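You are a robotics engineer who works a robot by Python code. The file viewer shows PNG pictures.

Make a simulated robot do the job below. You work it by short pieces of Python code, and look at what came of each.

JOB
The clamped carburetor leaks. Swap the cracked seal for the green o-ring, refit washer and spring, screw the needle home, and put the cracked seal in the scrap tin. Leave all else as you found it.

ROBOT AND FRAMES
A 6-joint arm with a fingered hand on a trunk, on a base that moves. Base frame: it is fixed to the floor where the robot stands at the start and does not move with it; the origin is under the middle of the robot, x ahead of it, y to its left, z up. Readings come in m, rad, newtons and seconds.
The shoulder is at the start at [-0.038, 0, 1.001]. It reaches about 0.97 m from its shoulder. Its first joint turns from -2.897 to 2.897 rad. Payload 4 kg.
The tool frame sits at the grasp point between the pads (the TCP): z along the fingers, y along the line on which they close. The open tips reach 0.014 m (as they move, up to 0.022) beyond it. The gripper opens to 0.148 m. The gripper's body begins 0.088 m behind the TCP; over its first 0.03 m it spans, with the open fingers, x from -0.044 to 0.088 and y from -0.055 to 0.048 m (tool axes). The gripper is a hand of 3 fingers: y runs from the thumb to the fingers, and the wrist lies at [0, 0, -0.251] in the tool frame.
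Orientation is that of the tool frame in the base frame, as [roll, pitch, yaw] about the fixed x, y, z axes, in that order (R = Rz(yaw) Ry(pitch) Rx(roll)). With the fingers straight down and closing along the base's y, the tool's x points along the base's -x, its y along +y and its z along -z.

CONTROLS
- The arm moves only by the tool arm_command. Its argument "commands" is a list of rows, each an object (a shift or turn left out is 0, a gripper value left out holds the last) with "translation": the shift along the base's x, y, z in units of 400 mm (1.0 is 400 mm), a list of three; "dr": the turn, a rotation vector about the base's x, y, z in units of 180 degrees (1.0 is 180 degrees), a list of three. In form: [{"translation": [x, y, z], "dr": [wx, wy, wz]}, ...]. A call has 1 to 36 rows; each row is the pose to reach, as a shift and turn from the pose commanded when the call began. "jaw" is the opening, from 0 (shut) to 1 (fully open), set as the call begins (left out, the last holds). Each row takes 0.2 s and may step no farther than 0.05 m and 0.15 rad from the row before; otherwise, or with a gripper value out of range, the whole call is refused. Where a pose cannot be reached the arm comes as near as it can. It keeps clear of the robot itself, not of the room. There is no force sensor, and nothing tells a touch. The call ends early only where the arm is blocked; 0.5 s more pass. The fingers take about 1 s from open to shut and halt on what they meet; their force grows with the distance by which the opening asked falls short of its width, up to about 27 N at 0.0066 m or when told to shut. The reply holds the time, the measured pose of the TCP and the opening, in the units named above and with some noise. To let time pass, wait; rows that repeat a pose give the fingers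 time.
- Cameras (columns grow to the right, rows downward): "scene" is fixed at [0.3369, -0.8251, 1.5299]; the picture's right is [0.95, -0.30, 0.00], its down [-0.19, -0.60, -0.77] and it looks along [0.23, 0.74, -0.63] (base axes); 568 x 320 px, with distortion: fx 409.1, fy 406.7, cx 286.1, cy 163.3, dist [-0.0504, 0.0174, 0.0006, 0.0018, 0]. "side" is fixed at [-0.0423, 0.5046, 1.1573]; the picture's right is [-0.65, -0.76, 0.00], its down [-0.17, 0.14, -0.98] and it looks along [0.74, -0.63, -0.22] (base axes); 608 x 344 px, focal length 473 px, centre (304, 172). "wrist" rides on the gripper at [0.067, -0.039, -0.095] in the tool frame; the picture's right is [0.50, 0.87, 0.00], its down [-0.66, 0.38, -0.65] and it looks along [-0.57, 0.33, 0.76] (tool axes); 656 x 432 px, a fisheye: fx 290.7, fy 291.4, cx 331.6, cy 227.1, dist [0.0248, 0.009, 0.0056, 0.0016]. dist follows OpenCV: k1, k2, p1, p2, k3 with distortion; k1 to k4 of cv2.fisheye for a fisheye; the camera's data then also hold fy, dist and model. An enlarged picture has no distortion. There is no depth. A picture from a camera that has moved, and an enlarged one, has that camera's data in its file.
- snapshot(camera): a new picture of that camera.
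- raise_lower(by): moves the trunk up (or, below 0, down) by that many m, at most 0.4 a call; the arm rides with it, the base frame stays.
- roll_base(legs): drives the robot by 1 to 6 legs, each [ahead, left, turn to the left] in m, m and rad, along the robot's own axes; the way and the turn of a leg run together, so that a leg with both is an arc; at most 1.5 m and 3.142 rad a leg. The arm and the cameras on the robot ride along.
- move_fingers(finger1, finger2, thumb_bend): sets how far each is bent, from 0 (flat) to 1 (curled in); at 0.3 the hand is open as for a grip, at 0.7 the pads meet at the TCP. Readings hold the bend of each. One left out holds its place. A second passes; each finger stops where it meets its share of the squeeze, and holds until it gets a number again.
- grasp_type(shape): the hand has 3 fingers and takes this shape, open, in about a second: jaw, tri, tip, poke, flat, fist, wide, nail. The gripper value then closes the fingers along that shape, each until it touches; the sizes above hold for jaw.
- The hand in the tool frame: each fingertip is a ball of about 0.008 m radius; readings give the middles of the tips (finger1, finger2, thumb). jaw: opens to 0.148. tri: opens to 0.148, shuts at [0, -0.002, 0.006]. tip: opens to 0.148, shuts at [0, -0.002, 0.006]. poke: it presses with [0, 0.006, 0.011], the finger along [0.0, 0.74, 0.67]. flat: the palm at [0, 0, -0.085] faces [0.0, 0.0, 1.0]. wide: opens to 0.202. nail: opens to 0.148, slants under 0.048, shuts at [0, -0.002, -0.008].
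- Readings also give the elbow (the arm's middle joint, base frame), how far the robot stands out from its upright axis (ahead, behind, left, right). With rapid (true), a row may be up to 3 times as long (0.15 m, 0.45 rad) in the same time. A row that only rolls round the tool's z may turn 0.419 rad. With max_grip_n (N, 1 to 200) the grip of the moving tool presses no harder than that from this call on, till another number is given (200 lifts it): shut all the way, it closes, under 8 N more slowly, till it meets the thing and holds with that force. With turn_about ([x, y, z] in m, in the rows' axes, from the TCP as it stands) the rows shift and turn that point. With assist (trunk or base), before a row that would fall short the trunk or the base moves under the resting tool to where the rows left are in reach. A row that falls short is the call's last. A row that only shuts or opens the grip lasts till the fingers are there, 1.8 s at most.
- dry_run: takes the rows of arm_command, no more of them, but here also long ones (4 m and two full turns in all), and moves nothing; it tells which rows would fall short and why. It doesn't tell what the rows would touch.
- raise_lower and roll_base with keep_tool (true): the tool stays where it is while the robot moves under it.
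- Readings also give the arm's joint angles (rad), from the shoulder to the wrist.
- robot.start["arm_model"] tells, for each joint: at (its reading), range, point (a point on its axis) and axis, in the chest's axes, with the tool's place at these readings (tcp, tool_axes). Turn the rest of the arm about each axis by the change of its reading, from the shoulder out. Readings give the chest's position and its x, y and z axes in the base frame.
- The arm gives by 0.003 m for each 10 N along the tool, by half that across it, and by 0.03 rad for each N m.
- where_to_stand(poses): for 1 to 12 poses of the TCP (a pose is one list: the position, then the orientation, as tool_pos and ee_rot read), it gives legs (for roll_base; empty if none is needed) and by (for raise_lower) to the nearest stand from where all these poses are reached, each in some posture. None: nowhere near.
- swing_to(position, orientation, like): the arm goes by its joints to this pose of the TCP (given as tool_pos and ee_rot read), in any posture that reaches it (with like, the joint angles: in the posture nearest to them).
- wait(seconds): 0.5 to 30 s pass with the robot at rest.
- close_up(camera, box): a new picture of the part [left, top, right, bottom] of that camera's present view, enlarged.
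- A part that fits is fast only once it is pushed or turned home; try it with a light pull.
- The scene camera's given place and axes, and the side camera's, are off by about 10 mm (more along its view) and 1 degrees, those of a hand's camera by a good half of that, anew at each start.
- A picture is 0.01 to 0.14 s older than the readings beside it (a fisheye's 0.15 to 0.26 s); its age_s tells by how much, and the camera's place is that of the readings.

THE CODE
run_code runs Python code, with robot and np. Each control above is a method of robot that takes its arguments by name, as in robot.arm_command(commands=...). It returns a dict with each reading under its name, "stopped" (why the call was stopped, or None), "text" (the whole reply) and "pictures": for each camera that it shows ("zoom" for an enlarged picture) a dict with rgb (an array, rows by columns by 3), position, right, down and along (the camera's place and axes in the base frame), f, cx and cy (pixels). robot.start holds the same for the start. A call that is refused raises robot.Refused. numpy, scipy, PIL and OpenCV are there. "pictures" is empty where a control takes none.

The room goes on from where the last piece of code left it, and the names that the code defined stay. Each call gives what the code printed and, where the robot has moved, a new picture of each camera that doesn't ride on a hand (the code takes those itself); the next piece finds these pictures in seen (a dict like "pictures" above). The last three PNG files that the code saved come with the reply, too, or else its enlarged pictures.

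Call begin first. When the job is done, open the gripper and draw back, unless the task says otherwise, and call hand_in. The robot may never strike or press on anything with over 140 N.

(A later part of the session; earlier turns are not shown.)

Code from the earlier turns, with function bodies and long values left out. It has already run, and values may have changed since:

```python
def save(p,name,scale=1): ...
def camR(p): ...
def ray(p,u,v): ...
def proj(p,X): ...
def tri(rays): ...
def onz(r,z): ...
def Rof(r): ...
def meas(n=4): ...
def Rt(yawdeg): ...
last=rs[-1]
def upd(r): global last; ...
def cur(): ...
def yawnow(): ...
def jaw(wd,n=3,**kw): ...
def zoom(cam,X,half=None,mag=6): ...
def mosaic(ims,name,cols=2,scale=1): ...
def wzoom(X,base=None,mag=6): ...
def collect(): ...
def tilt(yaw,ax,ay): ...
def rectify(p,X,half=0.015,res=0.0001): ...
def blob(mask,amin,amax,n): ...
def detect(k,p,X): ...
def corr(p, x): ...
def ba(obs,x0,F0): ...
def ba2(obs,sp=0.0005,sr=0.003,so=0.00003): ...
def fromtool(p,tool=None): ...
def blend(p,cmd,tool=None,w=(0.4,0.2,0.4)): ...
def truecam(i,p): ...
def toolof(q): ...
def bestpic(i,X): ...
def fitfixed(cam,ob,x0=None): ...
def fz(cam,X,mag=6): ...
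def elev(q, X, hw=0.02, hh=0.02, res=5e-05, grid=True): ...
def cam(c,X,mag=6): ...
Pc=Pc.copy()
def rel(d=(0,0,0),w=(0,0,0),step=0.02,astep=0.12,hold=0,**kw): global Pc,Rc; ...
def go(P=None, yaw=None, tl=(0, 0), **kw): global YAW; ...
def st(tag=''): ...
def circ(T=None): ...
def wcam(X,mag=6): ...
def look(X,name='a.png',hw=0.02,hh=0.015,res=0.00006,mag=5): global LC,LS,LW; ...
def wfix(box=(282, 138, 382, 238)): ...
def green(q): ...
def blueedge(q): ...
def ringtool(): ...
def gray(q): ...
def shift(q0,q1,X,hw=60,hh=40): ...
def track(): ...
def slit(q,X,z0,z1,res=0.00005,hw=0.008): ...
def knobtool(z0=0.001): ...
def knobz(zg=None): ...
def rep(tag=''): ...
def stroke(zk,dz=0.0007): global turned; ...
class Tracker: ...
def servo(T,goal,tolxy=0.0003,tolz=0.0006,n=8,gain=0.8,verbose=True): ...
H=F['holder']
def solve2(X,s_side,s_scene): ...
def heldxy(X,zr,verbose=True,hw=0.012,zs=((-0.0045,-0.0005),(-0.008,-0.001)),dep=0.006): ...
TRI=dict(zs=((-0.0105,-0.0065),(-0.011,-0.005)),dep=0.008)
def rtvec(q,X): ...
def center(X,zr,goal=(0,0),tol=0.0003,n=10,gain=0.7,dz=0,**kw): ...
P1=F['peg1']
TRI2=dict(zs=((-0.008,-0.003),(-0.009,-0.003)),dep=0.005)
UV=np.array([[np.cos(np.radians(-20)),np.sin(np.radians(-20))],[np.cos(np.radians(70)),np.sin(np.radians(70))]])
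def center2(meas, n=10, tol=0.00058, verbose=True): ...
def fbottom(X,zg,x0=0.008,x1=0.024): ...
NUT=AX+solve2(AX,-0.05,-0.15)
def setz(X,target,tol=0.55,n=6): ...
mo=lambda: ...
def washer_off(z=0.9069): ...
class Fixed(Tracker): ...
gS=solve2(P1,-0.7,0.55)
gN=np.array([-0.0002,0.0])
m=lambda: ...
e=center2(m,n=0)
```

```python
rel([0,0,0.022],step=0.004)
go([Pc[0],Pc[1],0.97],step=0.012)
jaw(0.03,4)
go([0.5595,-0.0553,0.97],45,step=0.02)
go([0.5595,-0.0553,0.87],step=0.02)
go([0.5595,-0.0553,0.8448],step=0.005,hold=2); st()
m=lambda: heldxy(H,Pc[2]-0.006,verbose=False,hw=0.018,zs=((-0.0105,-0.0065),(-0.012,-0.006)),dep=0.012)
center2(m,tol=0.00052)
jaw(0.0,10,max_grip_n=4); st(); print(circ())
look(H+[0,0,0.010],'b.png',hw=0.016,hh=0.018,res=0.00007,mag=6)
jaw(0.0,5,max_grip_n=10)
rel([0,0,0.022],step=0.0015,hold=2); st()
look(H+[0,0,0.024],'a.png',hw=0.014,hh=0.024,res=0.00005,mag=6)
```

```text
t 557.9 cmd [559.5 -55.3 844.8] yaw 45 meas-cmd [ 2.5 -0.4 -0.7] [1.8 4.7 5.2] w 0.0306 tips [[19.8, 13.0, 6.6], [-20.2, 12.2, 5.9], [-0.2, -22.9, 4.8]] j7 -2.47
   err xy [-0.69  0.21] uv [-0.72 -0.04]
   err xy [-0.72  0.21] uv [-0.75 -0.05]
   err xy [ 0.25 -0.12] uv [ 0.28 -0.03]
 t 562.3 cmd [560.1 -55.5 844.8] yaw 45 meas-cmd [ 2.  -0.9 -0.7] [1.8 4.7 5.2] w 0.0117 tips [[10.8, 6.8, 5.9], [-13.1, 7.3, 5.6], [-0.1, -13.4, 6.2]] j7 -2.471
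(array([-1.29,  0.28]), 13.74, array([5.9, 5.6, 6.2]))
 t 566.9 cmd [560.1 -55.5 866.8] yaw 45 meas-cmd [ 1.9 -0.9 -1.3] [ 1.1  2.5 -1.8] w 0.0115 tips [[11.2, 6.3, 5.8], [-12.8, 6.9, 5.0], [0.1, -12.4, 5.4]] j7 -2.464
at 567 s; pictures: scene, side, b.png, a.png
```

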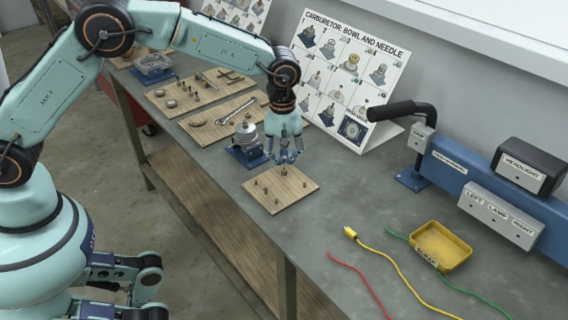

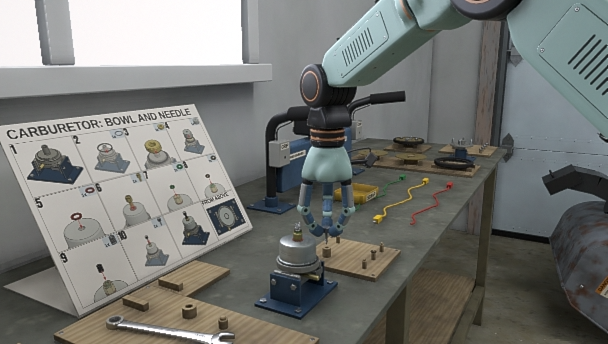

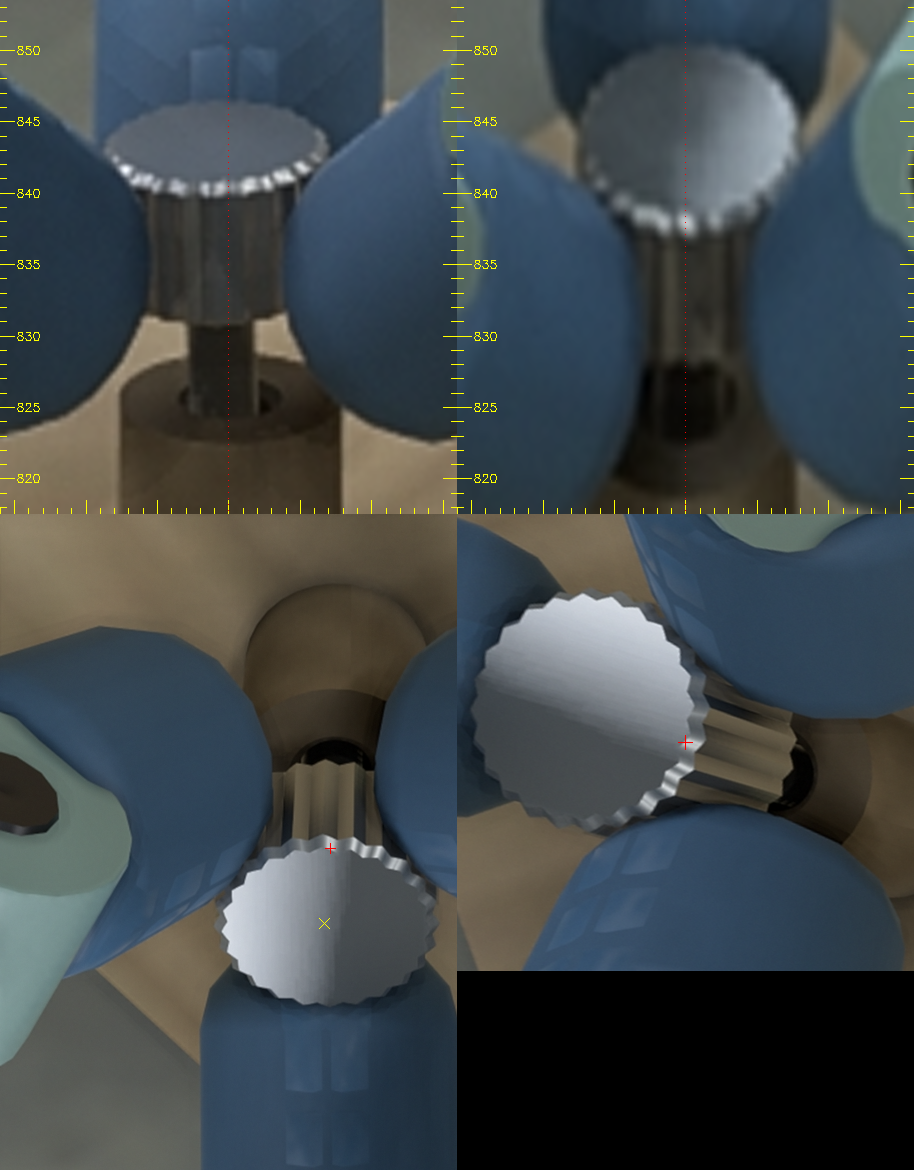

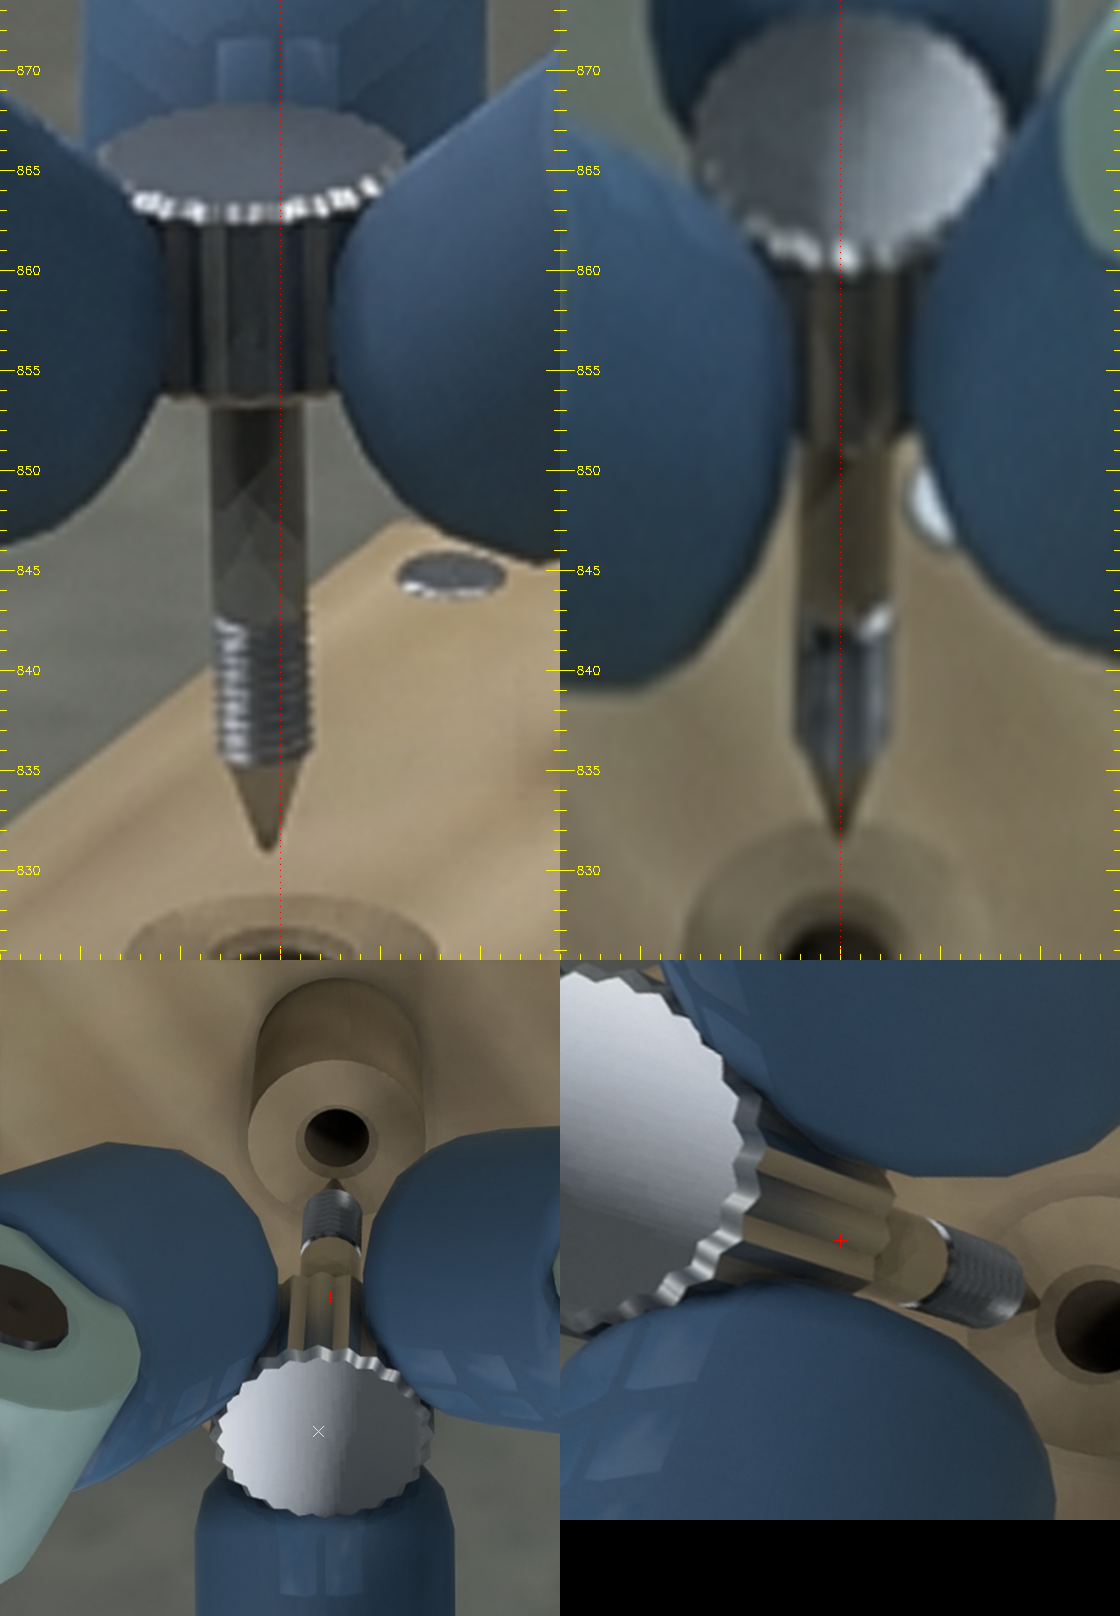

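```python
go([Pc[0],Pc[1],0.985],step=0.012)
TL=(0.8,-0.98)
go([0.4915,0.0682,0.985],50.3,TL,step=0.015)
go([0.4915,0.0682,0.959],step=0.005,hold=2); st()
look([NUT[0],NUT[1],0.936],'a.png',hw=0.012,hh=0.028,res=0.00005,mag=6)
```

```text
t 573.6 cmd [491.5  68.2 959. ] yaw 50.3 meas-cmd [ 1.  -0.1  0.3] [ 0.2  5.9 -4.3] w 0.0115 tips [[11.2, 6.3, 5.8], [-11.3, 6.3, 6.6], [0.1, -12.4, 5.4]] j7 -2.307
at 574 s; pictures: scene, side, a.png
```

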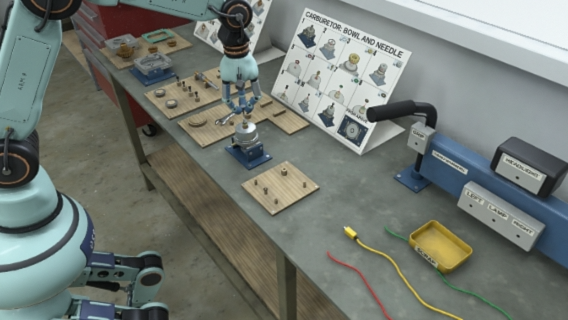

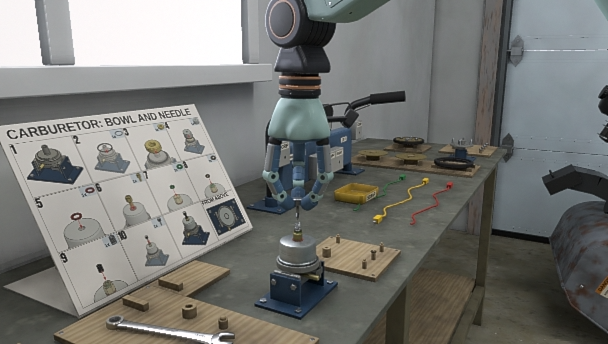

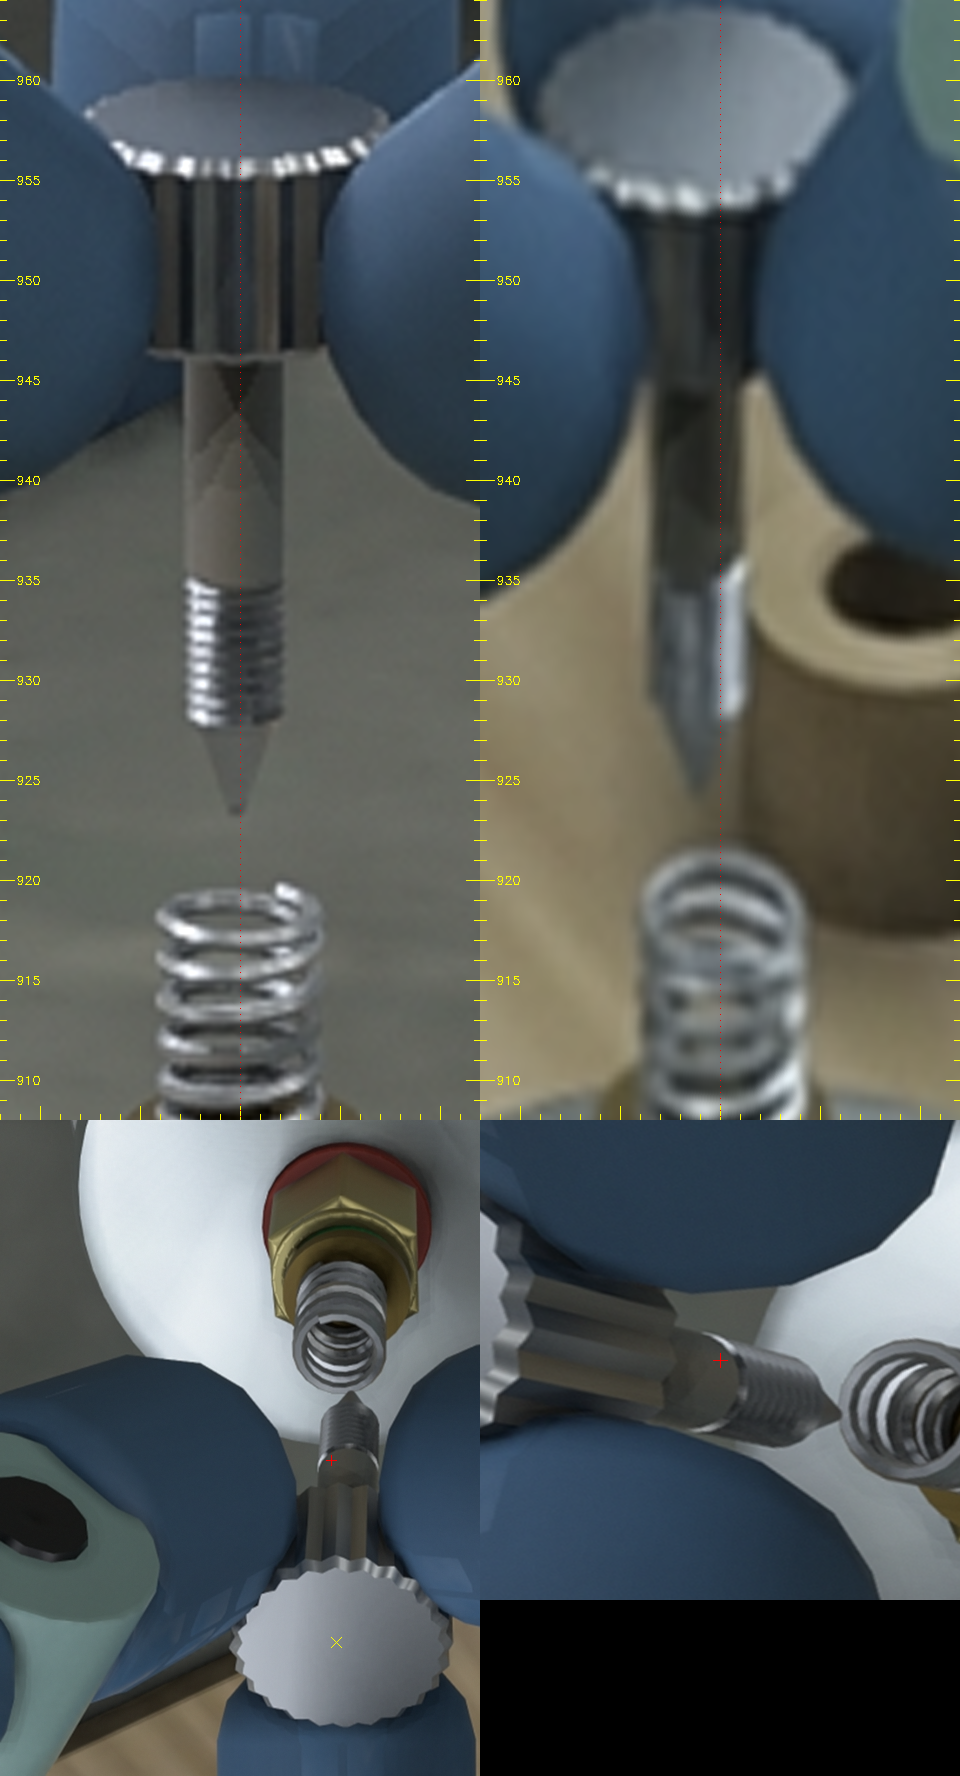

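```python
off=solve2(NUT,-0.22,-1.18); print(off)
TK=Tracker([NUT[0]+off[0],NUT[1]+off[1],0.9567]); TIPD=0.033
gN=np.array([-0.0002,-0.00003])
m=lambda: TK()[:2]-NUT-gN
center2(m,tol=0.00052)
C0=Pc.copy()
for ax in (0,1):
    out=[]
    for s_ in list(np.arange(0.2,1.01,0.2))+list(np.arange(0.8,-1.01,-0.2))+list(np.arange(-0.8,0.01,0.2)):
        go(C0+[*(UV[ax]*s_/1000),0],hold=2); X=TK(); e=UV@(X[:2]-NUT-gN)*1000
        out.append('%.1f:(%.2f,%.2f,%.1f)'%(s_,e[0],e[1],(X[2]-TIPD)*1000))
    print('uv'[ax],' '.join(out))
st()
```

```text
[-0.001   0.0011]
   err xy [-0.8   1.14] uv [-1.15  0.8 ]
   err xy [-0.73  1.17] uv [-1.09  0.85]
   err xy [0.57 0.03] uv [0.52 0.23]
   err xy [0.55 0.11] uv [0.48 0.29]
u 0.2:(0.41,0.27,923.3) 0.4:(0.44,0.27,923.3) 0.6:(0.33,0.34,923.2) 0.8:(0.34,0.35,922.1) 1.0:(0.34,0.36,922.2) 0.8:(0.31,0.35,922.1) 0.6:(0.33,0.36,922.2) 0.4:(1.30,0.37,922.0) 0.2:(1.73,0.18,922.2) 0.0:(0.80,0.17,923.2) -0.2:(0.78,0.16,923.1) -0.4:(0.78,0.18,923.1) -0.6:(0.74,0.19,923.1) -0.8:(-0.17,0.18,923.1) -1.0:(-0.20,0.14,923.1) -0.8:(-0.16,0.13,923.1) -0.6:(-0.25,0.17,923.1) -0.4:(-0.18,0.14,923.1) -0.2:(-0.23,0.15,923.1) -0.0:(-0.18,0.14,923.1)
v 0.2:(-0.02,0.17,923.4) 0.4:(0.92,0.19,923.3) 0.6:(0.96,1.25,923.2) 0.8:(0.98,1.25,923.2) 1.0:(0.96,1.20,923.2) 0.8:(0.99,1.24,923.2) 0.6:(0.98,1.24,923.2) 0.4:(0.96,1.24,923.2) 0.2:(1.00,0.67,923.0) 0.0:(1.04,0.63,923.0) -0.2:(1.50,-0.42,923.1) -0.4:(0.28,-0.32,923.0) -0.6:(0.08,-0.25,922.9) -0.8:(0.09,-0.27,922.9) -1.0:(0.10,-0.24,922.9) -0.8:(0.08,-0.26,922.9) -0.6:(0.94,-0.43,922.7) -0.4:(0.54,-0.52,923.0) -0.2:(0.53,-0.27,922.8) -0.0:(0.57,0.93,922.5)
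 t 604.1 cmd [491.8  67.5 959. ] yaw 50.3 meas-cmd [ 1.8  0.1 -1. ] [ 2.4  5.6 -2.2] w 0.0123 tips [[10.8, 5.9, 5.8], [-13.1, 6.6, 5.2], [0.4, -13.1, 5.0]] j7 -2.309
at 604 s; pictures: scene, side, 1373_zoom.png, 1375_zoom.png, 1376_zoom.png
```

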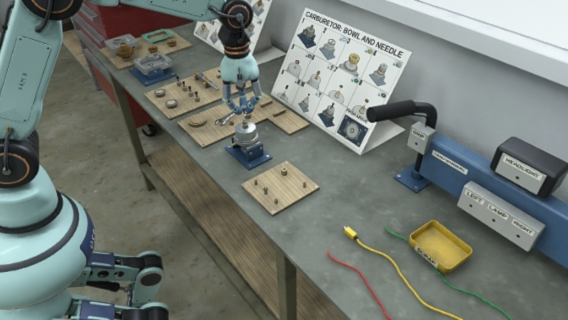

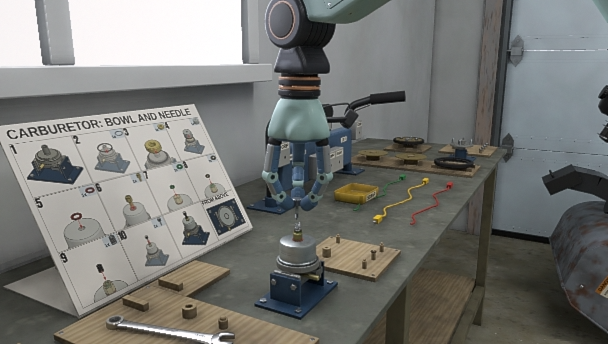

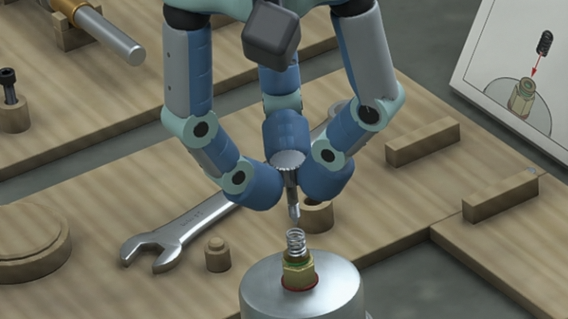

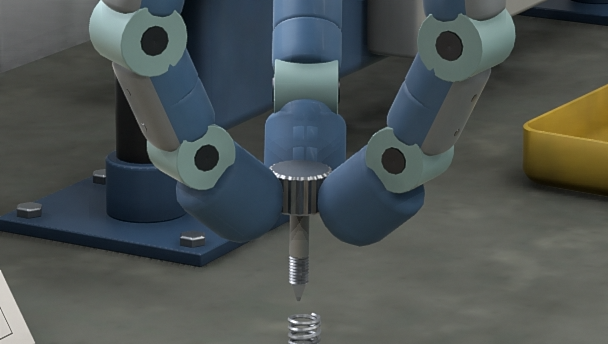

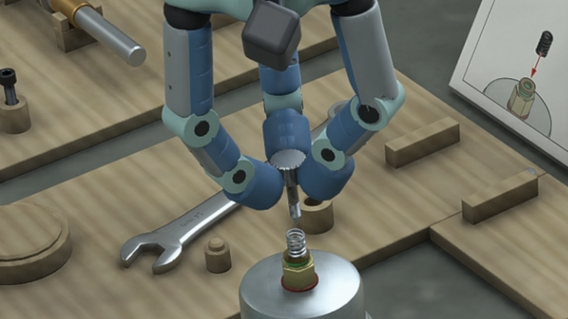

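```python
CM=C0[:2]-UV.T@np.array([0.00055,0.0003])
go([*CM,Pc[2]],hold=2)
def descend(ztip,step=0.0015,lim=0.0011):
    for i in range(40):
        X=TK(); e=X[:2]-NUT-gN; zt=X[2]-TIPD
        print('  tip',round(zt*1000,2),'uv',np.round(UV@e*1000,2),'cmd',np.round(Pc*1000,1),TK.q)
        euv=UV@e
        if np.any(np.abs(euv)>0.0006):
            d=np.where(np.abs(euv)<0.0006,0,-np.sign(euv)*0.0003); rel([*(UV.T@d),0],hold=2); continue
        if zt<ztip+0.0005: return True
        if (Pc[2]-0.0358)-zt<-0.002: print('blocked'); return False
        back=np.clip(0.3*(CM-Pc[:2]),-0.0001,0.0001)
        rel([*back,-min(step,zt-ztip)],step=0.00075,hold=2)
descend(0.9155)
look([NUT[0],NUT[1],0.922],'b.png',hw=0.012,hh=0.022,res=0.00007,mag=6)
```

```text
tip 923.54 uv [0.48 1.02] cmd [491.2  67.4 959. ] ([0.917, 0.952], 0.01)
  tip 923.47 uv [-0.47 -0.08] cmd [491.1  67.1 959. ] ([0.919, 0.951], 0.03)
  tip 922.33 uv [-0.72 -0.13] cmd [491.1  67.2 957.5] ([0.955, 0.946], 0.01)
  tip 921.25 uv [-0.3 -0.3] cmd [491.4  67.1 957.5] ([0.954, 0.95], 0.07)
  tip 920.11 uv [-0.2  -0.19] cmd [491.3  67.1 956. ] ([0.95, 0.95], 0.02)
  tip 917.84 uv [-0.23 -0.27] cmd [491.3  67.2 954.5] ([0.925, 0.941], 0.03)
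  tip 916.82 uv [-0.22 -0.2 ] cmd [491.3  67.3 953. ] ([0.932, 0.915], 0.04)
  tip 915.74 uv [-0.22 -0.19] cmd [491.2  67.3 951.7] ([0.936, 0.905], 0.02)
at 612 s; pictures: scene, side, b.png
```

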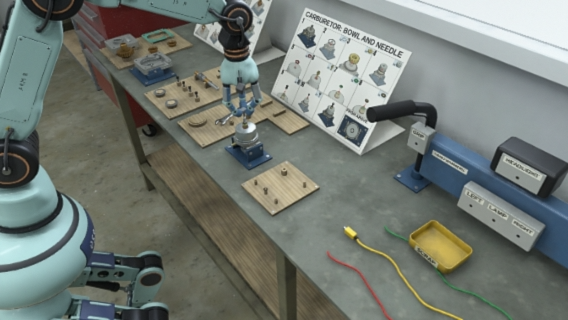

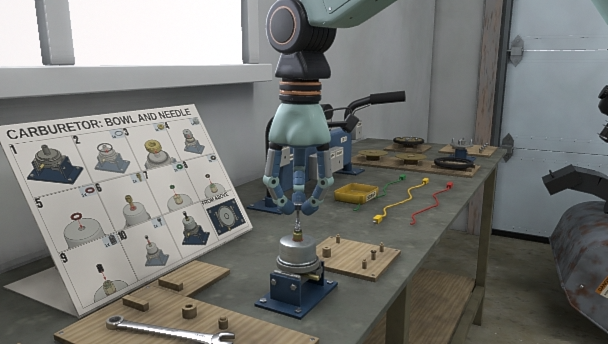

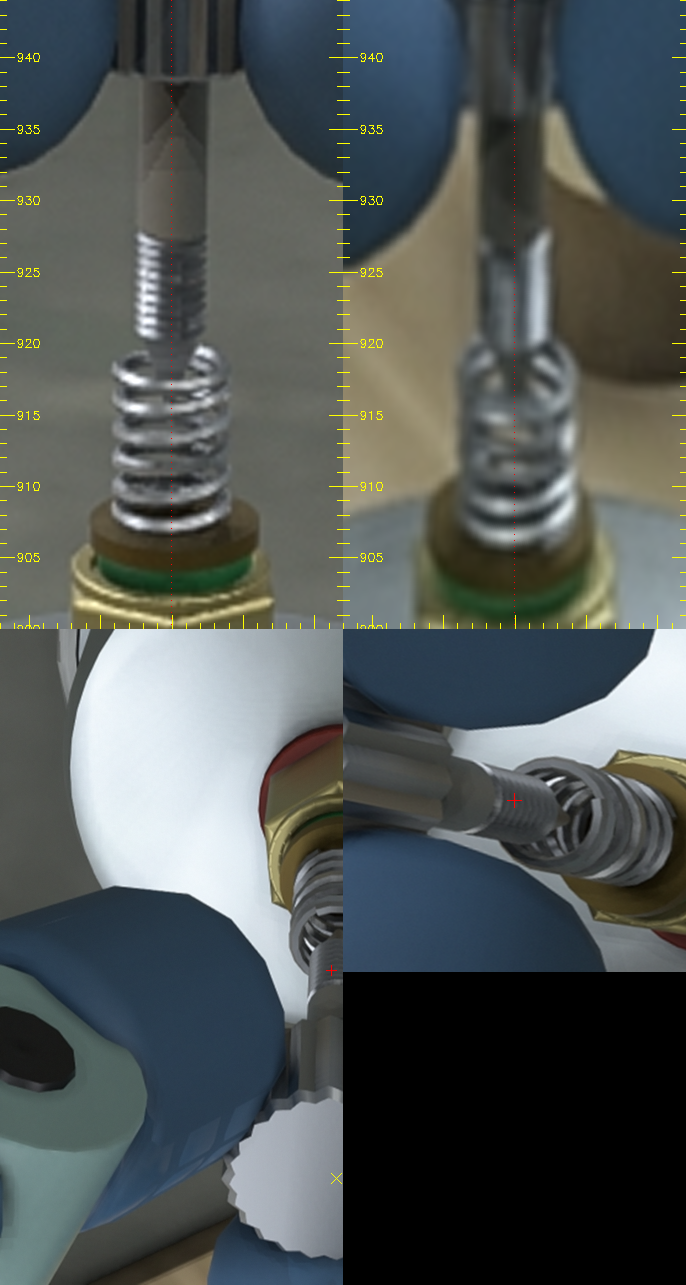

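```python
Xn=TK(); TK=Tracker(Xn)
gN=np.array([-0.0006,-0.00035]); CM=Pc[:2]+np.array([-0.0001,-0.00015])
descend(0.9035)
look([NUT[0],NUT[1],0.916],'a.png',hw=0.014,hh=0.018,res=0.00005,mag=6)
```

```text
tip 915.74 uv [0.04 0.24] cmd [491.2  67.3 951.7] ([0.999, 0.999], 0.0)
  tip 914.11 uv [0.44 0.34] cmd [491.2  67.2 950.2] ([0.986, 0.911], 0.02)
  tip 913.03 uv [0.53 0.29] cmd [491.2  67.2 948.7] ([0.954, 0.856], 0.01)
  tip 910.72 uv [0.3  0.86] cmd [491.2  67.2 947.2] ([0.947, 0.819], 0.05)
  tip 910.96 uv [0.33 1.03] cmd [491.1  66.9 947.2] ([0.934, 0.814], 0.04)
  tip 911.95 uv [0.33 0.01] cmd [491.   66.6 947.2] ([0.935, 0.818], 0.0)
  tip 909.67 uv [ 0.33 -0.68] cmd [491.   66.7 945.7] ([0.929, 0.823], 0.02)
  tip 909.69 uv [0.24 0.46] cmd [491.1  67.  945.7] ([0.93, 0.815], 0.03)
  tip 908.34 uv [0.41 0.71] cmd [491.1  67.  944.2] ([0.942, 0.81], 0.08)
  tip 908.23 uv [ 0.52 -0.25] cmd [491.   66.8 944.2] ([0.934, 0.808], 0.06)
  tip 907.2 uv [ 0.52 -0.55] cmd [491.   66.9 942.7] ([0.938, 0.841], 0.12)
  tip 905.06 uv [ 0.37 -0.49] cmd [491.1  66.9 941.2] ([0.956, 0.904], 0.04)
  tip 903.99 uv [0.29 0.13] cmd [491.1  67.  939.7] ([0.926, 0.912], 0.07)
at 624 s; pictures: scene, side, a.png
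```

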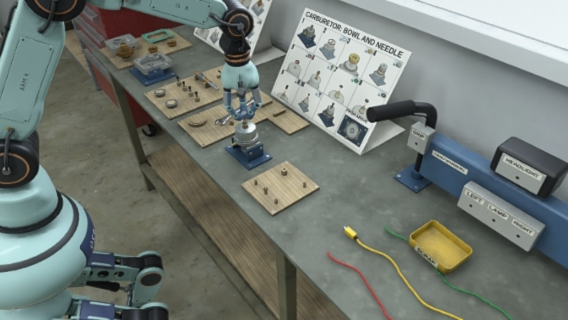

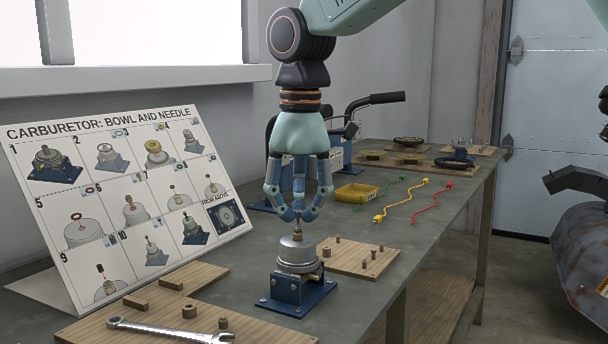

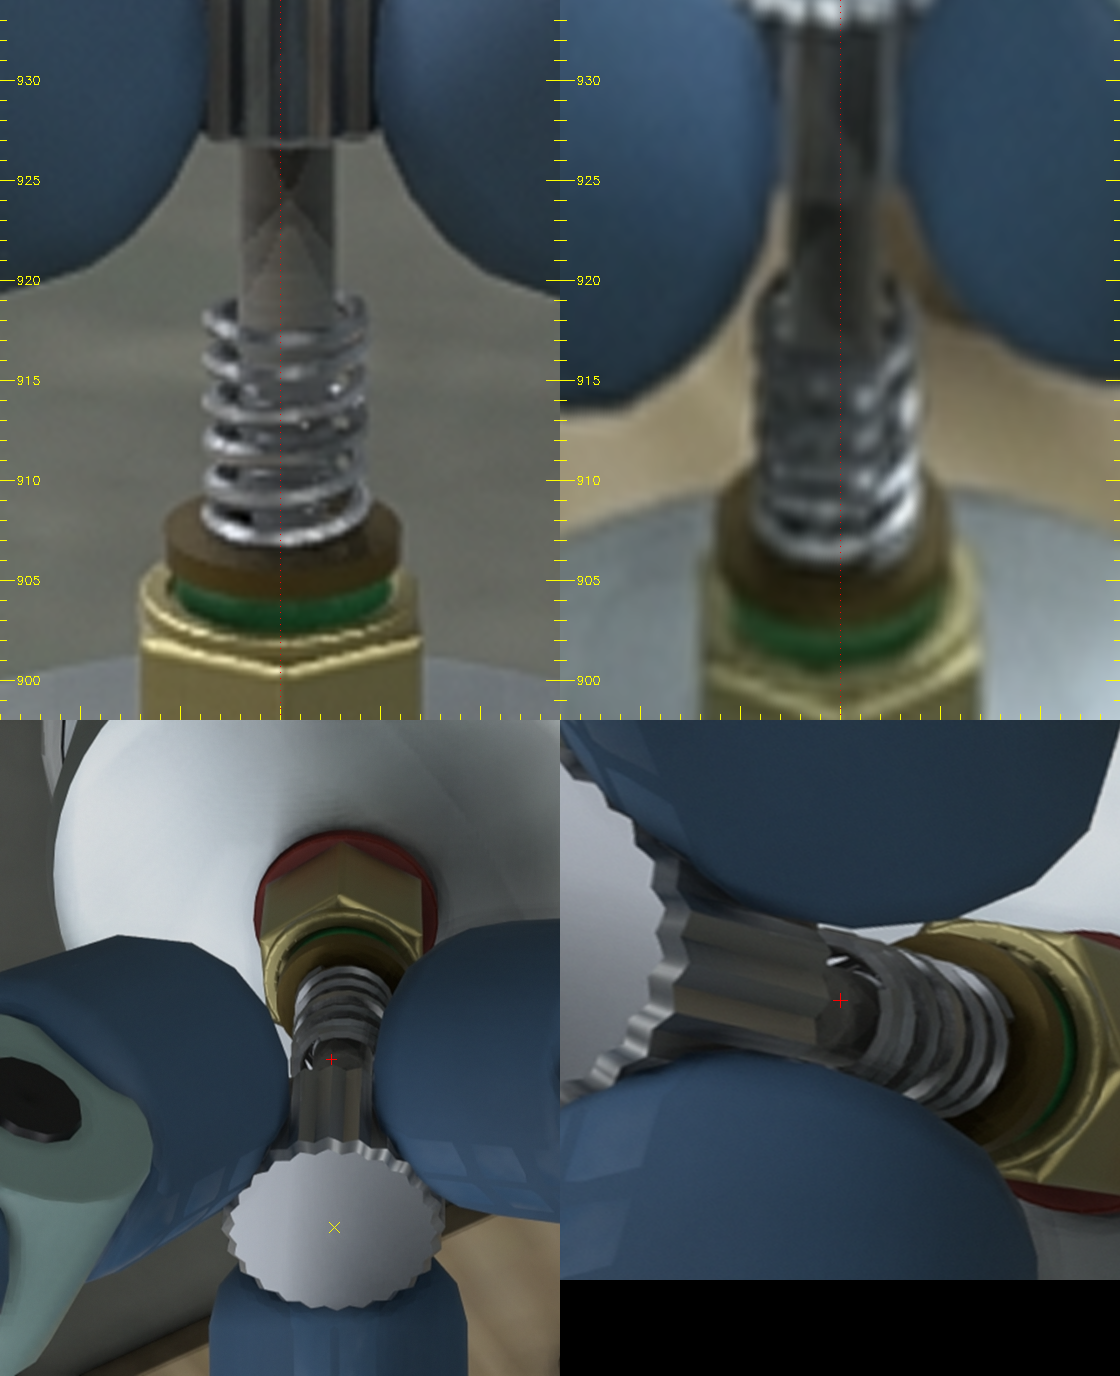

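```python
Xn=TK(); TK=Tracker(Xn)
descend(0.9008,step=0.001)
ims=[elev(cam('side',[*NUT,0.914]),[*NUT,0.914],0.012,0.016,0.00005)]
descend(0.8982,step=0.001)
look([NUT[0],NUT[1],0.914],'a.png',hw=0.014,hh=0.018,res=0.00005,mag=6); st(); print(knobz(0.9335)[0])
```

```text
tip 903.99 uv [0.29 0.13] cmd [491.1  67.  939.7] ([0.999, 0.999], 0.0)
  tip 902.15 uv [0.53 0.27] cmd [491.1  67.  938.7] ([0.915, 0.947], 0.11)
  tip 901.14 uv [-0.5   0.29] cmd [491.1  67.1 937.7] ([0.929, 0.917], 0.1)
  tip 901.14 uv [-0.5   0.29] cmd [491.1  67.1 937.7] ([0.93, 0.917], 0.1)
  tip 900.31 uv [-0.53  0.91] cmd [491.1  67.1 936.7] ([0.939, 0.908], 0.01)
  tip 900.32 uv [-0.55  0.92] cmd [491.   66.8 936.7] ([0.939, 0.915], 0.03)
  tip 900.39 uv [-0.33 -0.35] cmd [490.9  66.5 936.7] ([0.936, 0.904], 0.03)
  tip 900.47 uv [-0.23 -0.56] cmd [491.   66.6 935.7] ([0.945, 0.909], 0.04)
  tip 898.95 uv [0.11 0.23] cmd [491.   66.7 934.7] ([0.946, 0.918], 0.03)
  tip 898.7 uv [0.07 0.31] cmd [491.1  66.8 933.9] ([0.928, 0.924], 0.04)
  tip 897.61 uv [0.29 0.68] cmd [491.1  66.9 933.4] ([0.929, 0.907], 0.04)
  tip 897.54 uv [0.35 0.62] cmd [491.   66.6 933.4] ([0.904, 0.911], 0.02)
  tip 897.54 uv [0.27 0.64] cmd [490.9  66.4 933.4] ([0.908, 0.925], 0.04)
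  tip 897.61 uv [0.17 0.71] cmd [490.8  66.1 933.4] ([0.906, 0.912], 0.02)
  tip 897.61 uv [0.12 0.72] cmd [490.7  65.8 933.4] ([0.923, 0.928], 0.01)
  tip 897.56 uv [0.14 0.66] cmd [490.6  65.5 933.4] ([0.937, 0.914], 0.06)
  tip 897.59 uv [0.2  0.66] cmd [490.5  65.2 933.4] ([0.931, 0.919], 0.01)
  tip 897.55 uv [0.17 0.62] cmd [490.4  64.9 933.4] ([0.929, 0.93], 0.08)
  tip 897.57 uv [0.18 0.63] cmd [490.3  64.7 933.4] ([0.926, 0.911], 0.06)
  tip 897.62 uv [0.15 0.68] cmd [490.2  64.4 933.4] ([0.905, 0.922], 0.01)
  tip 897.53 uv [0.21 0.6 ] cmd [490.1  64.1 933.4] ([0.899, 0.92], 0.06)
 t 641.3 cmd [490.1  64.1 933.4] yaw 50.3 meas-cmd [ 2.7  1.9 -1.7] [ 4.1  2.9 -4.2] w 0.012 tips [[10.4, 6.2, 6.2], [-13.9, 8.5, 6.4], [0.3, -11.8, 4.8]] j7 -2.318
932.5598743369804
at 641 s; pictures: scene, side, a.png
```

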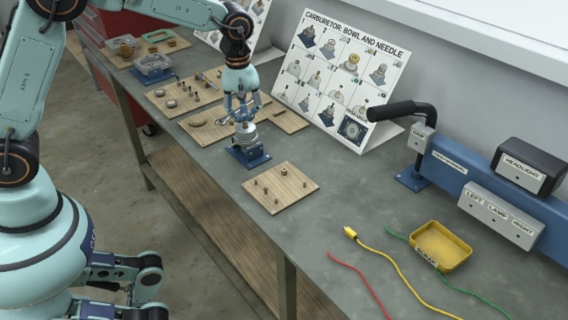

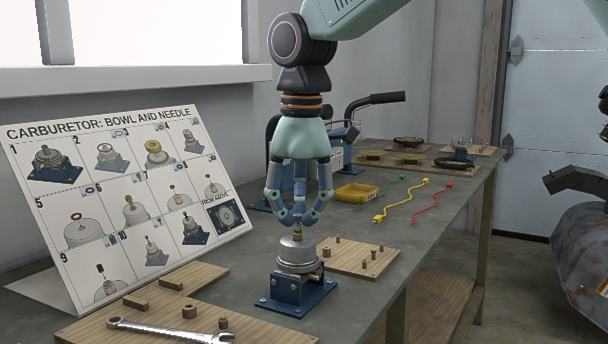

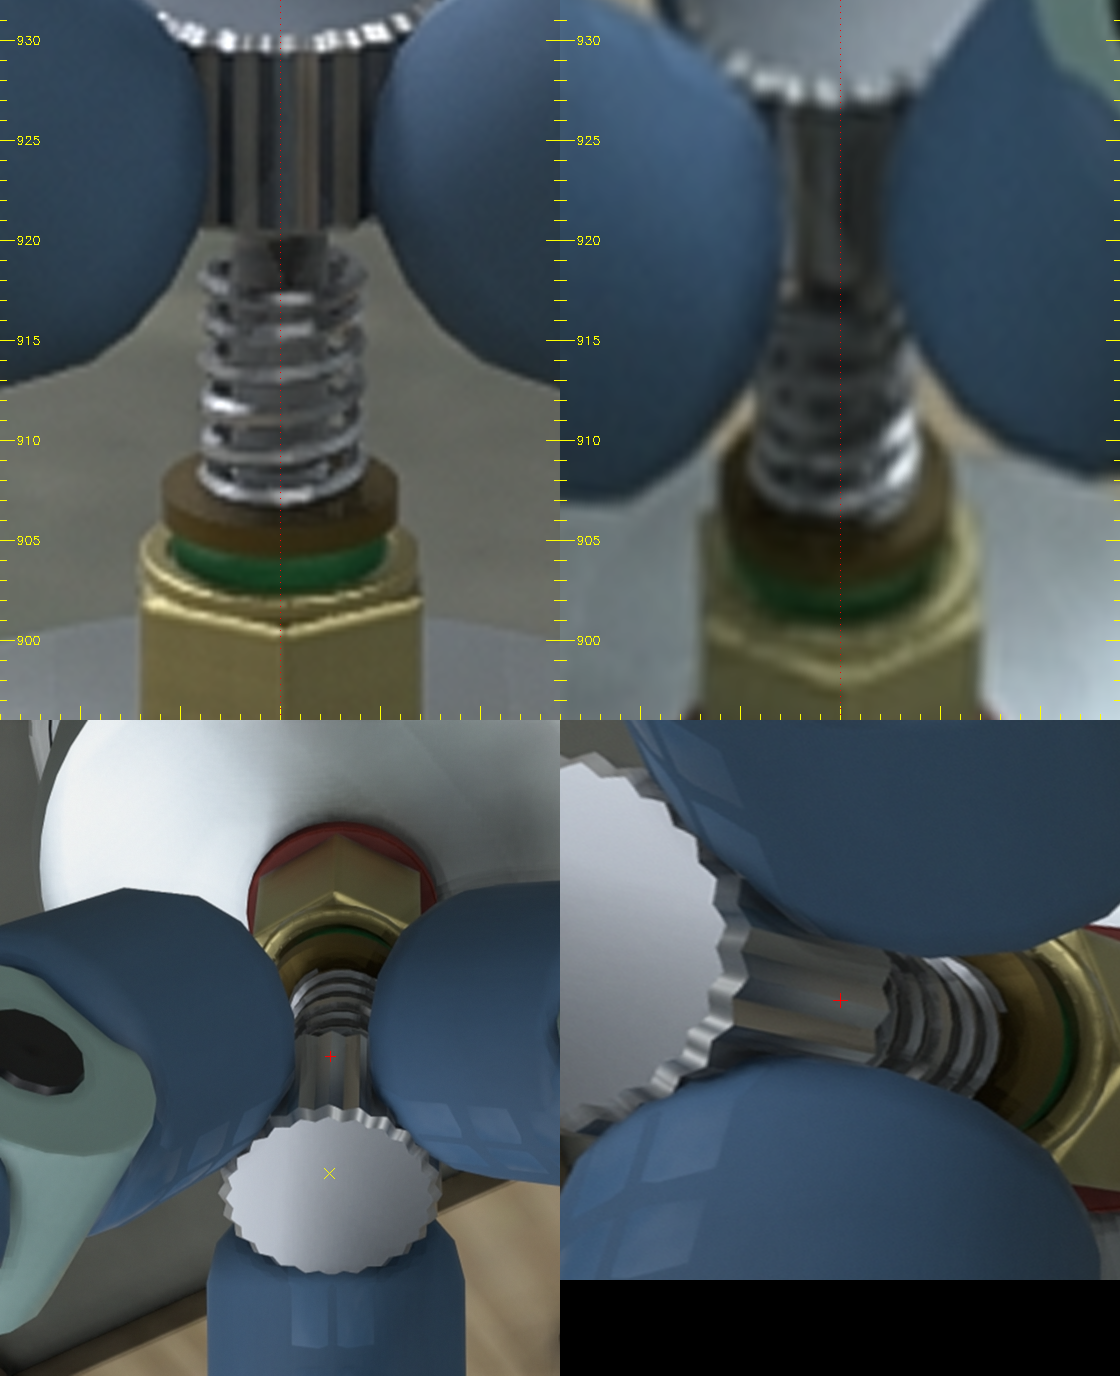

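```python
go([0.4915,0.0672,0.9334],step=0.001,hold=2)
go(None,20,TL,astep=0.08,hold=1); print(knobz(0.9325)[0]); st()
jaw(0.03,5); print('released',knobz(0.9325)[0])
SX=np.array([0.4920,0.0684])
go([*SX,0.9335],50,(0,0),hold=2)
jaw(0.0,7,max_grip_n=12); st(); print(circ())
go([*SX,0.9330],-70,astep=0.15,hold=2); zk=knobz(0.9325)[0]; print('z',zk)
go([*SX,0.9327],-190,astep=0.15,hold=2); zk=knobz(0.932)[0]; print('z',zk); st()
look([NUT[0],NUT[1],0.918],'a.png',hw=0.016,hh=0.018,res=0.00006,mag=6)
```

```text
932.5380905937066
 t 644.6 cmd [491.5  67.2 933.4] yaw 20 meas-cmd [ 0.7  0.4 -1.1] [-1.2 -1.7 -3.4] w 0.0117 tips [[11.5, 6.3, 5.6], [-12.5, 8.1, 4.3], [0.0, -12.9, 4.1]] j7 -1.777
released 932.5323267224001
 t 651.0 cmd [492.   68.4 933.5] yaw 50 meas-cmd [ 0.5  0.1 -1. ] [1.8 0.6 0.9] w 0.01 tips [[10.9, 5.9, 6.3], [-11.6, 6.7, 5.9], [0.3, -13.0, 5.7]] j7 -2.295
(array([-0.58, -0.09]), 12.94, array([6.3, 5.9, 5.7]))
z 932.2687876409204
z 931.920090407112
 t 657.6 cmd [492.   68.4 932.7] yaw -190 meas-cmd [ 1.4 -0.1 -0.8] [ 0.8  0.9 -2.5] w 0.0097 tips [[10.9, 5.9, 6.3], [-11.7, 5.2, 5.7], [0.3, -13.0, 5.7]] j7 1.899
at 658 s; pictures: scene, side, a.png
```

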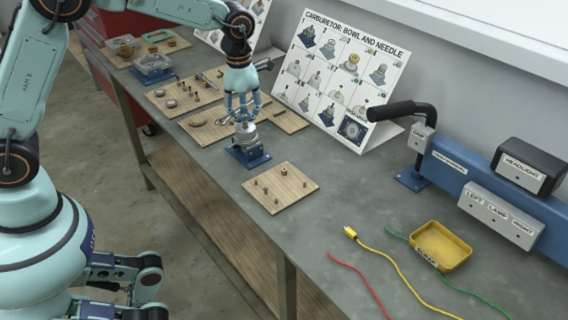

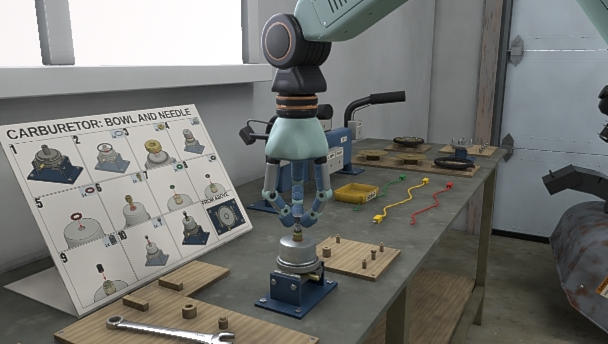

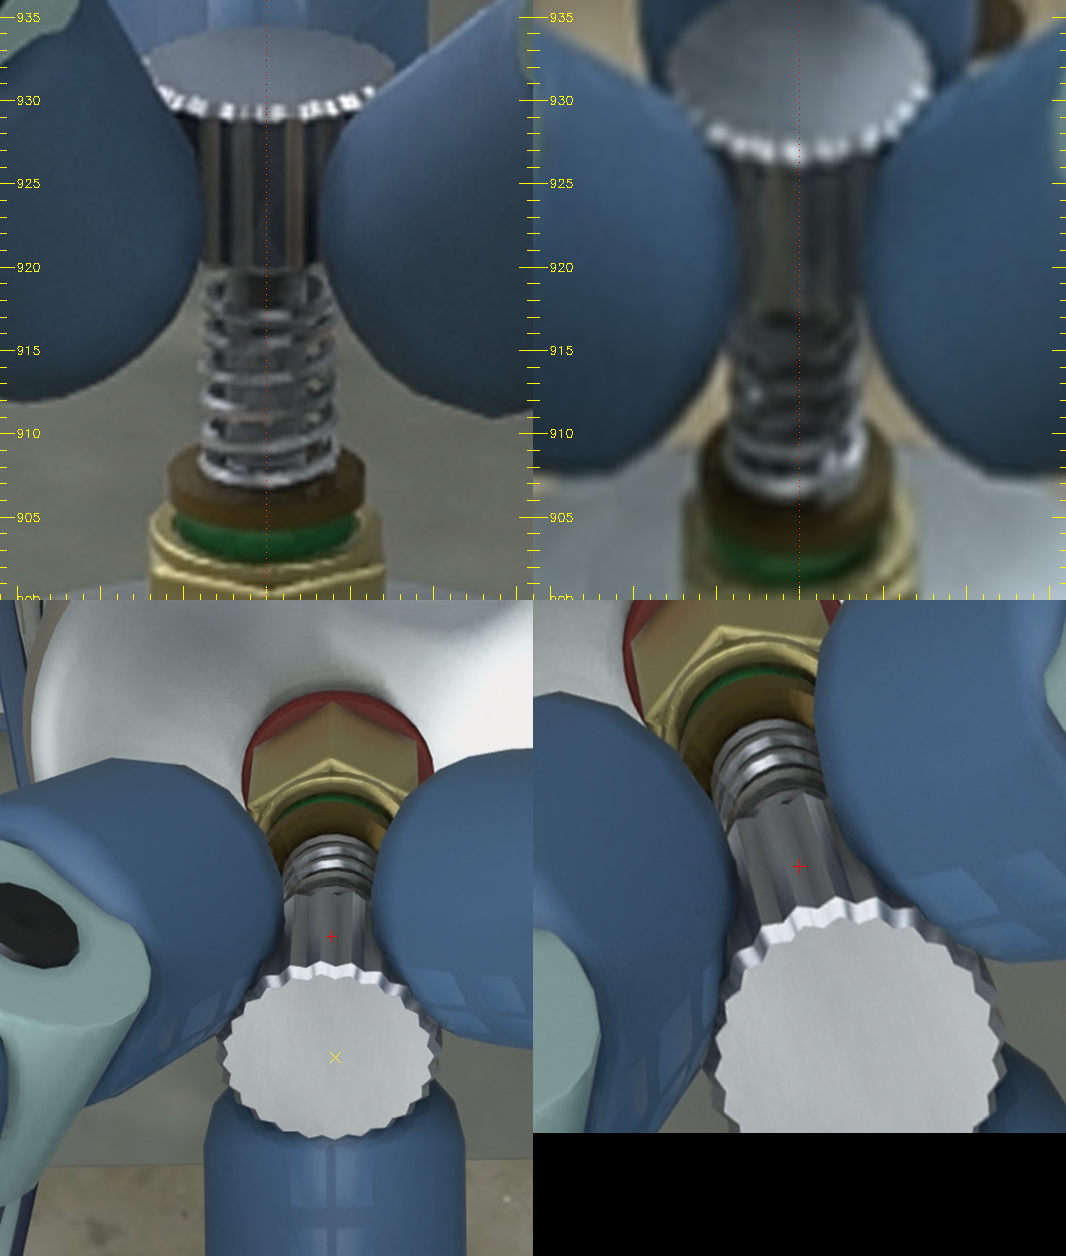

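```python
def stroke_in(zk,end=-190,g=12):
    jaw(0.03,4)
    go([*SX,zk/1000+0.0015],50,astep=0.3,hold=1)
    jaw(0.0,7,max_grip_n=g)
    go(Pc+[0,0,-0.0005*(50-end)/240],end,astep=0.2,hold=2)
    z=knobz(zk/1000-0.0005)[0]; print('z',round(z,2),'w',last['grip_width'],np.round((cur()[0]-Pc)*1000,1)); return z
for i in range(4):
    zp=zk; zk=stroke_in(zk)
    if abs(zp-zk-0.53)>0.2: break
st()
look([NUT[0],NUT[1],0.918],'a.png',hw=0.016,hh=0.018,res=0.00006,mag=6)
```

```text
z 931.44 w 0.0109 [ 0.7 -0.9 -0.4]
z 930.85 w 0.012 [ 0.6  1.1 -2. ]
z 930.32 w 0.0108 [ 1.3 -0.2  0.6]
z 929.8 w 0.0116 [ 1.6  0.7 -0.3]
 t 710.2 cmd [492.   68.4 931.3] yaw -190.0 meas-cmd [ 1.6  0.7 -0.3] [-2.2  2.4 -5.5] w 0.0116 tips [[10.8, 5.9, 5.2], [-12.2, 6.3, 5.2], [0.0, -13.2, 5.9]] j7 1.902
at 710 s; pictures: scene, side, a.png
```

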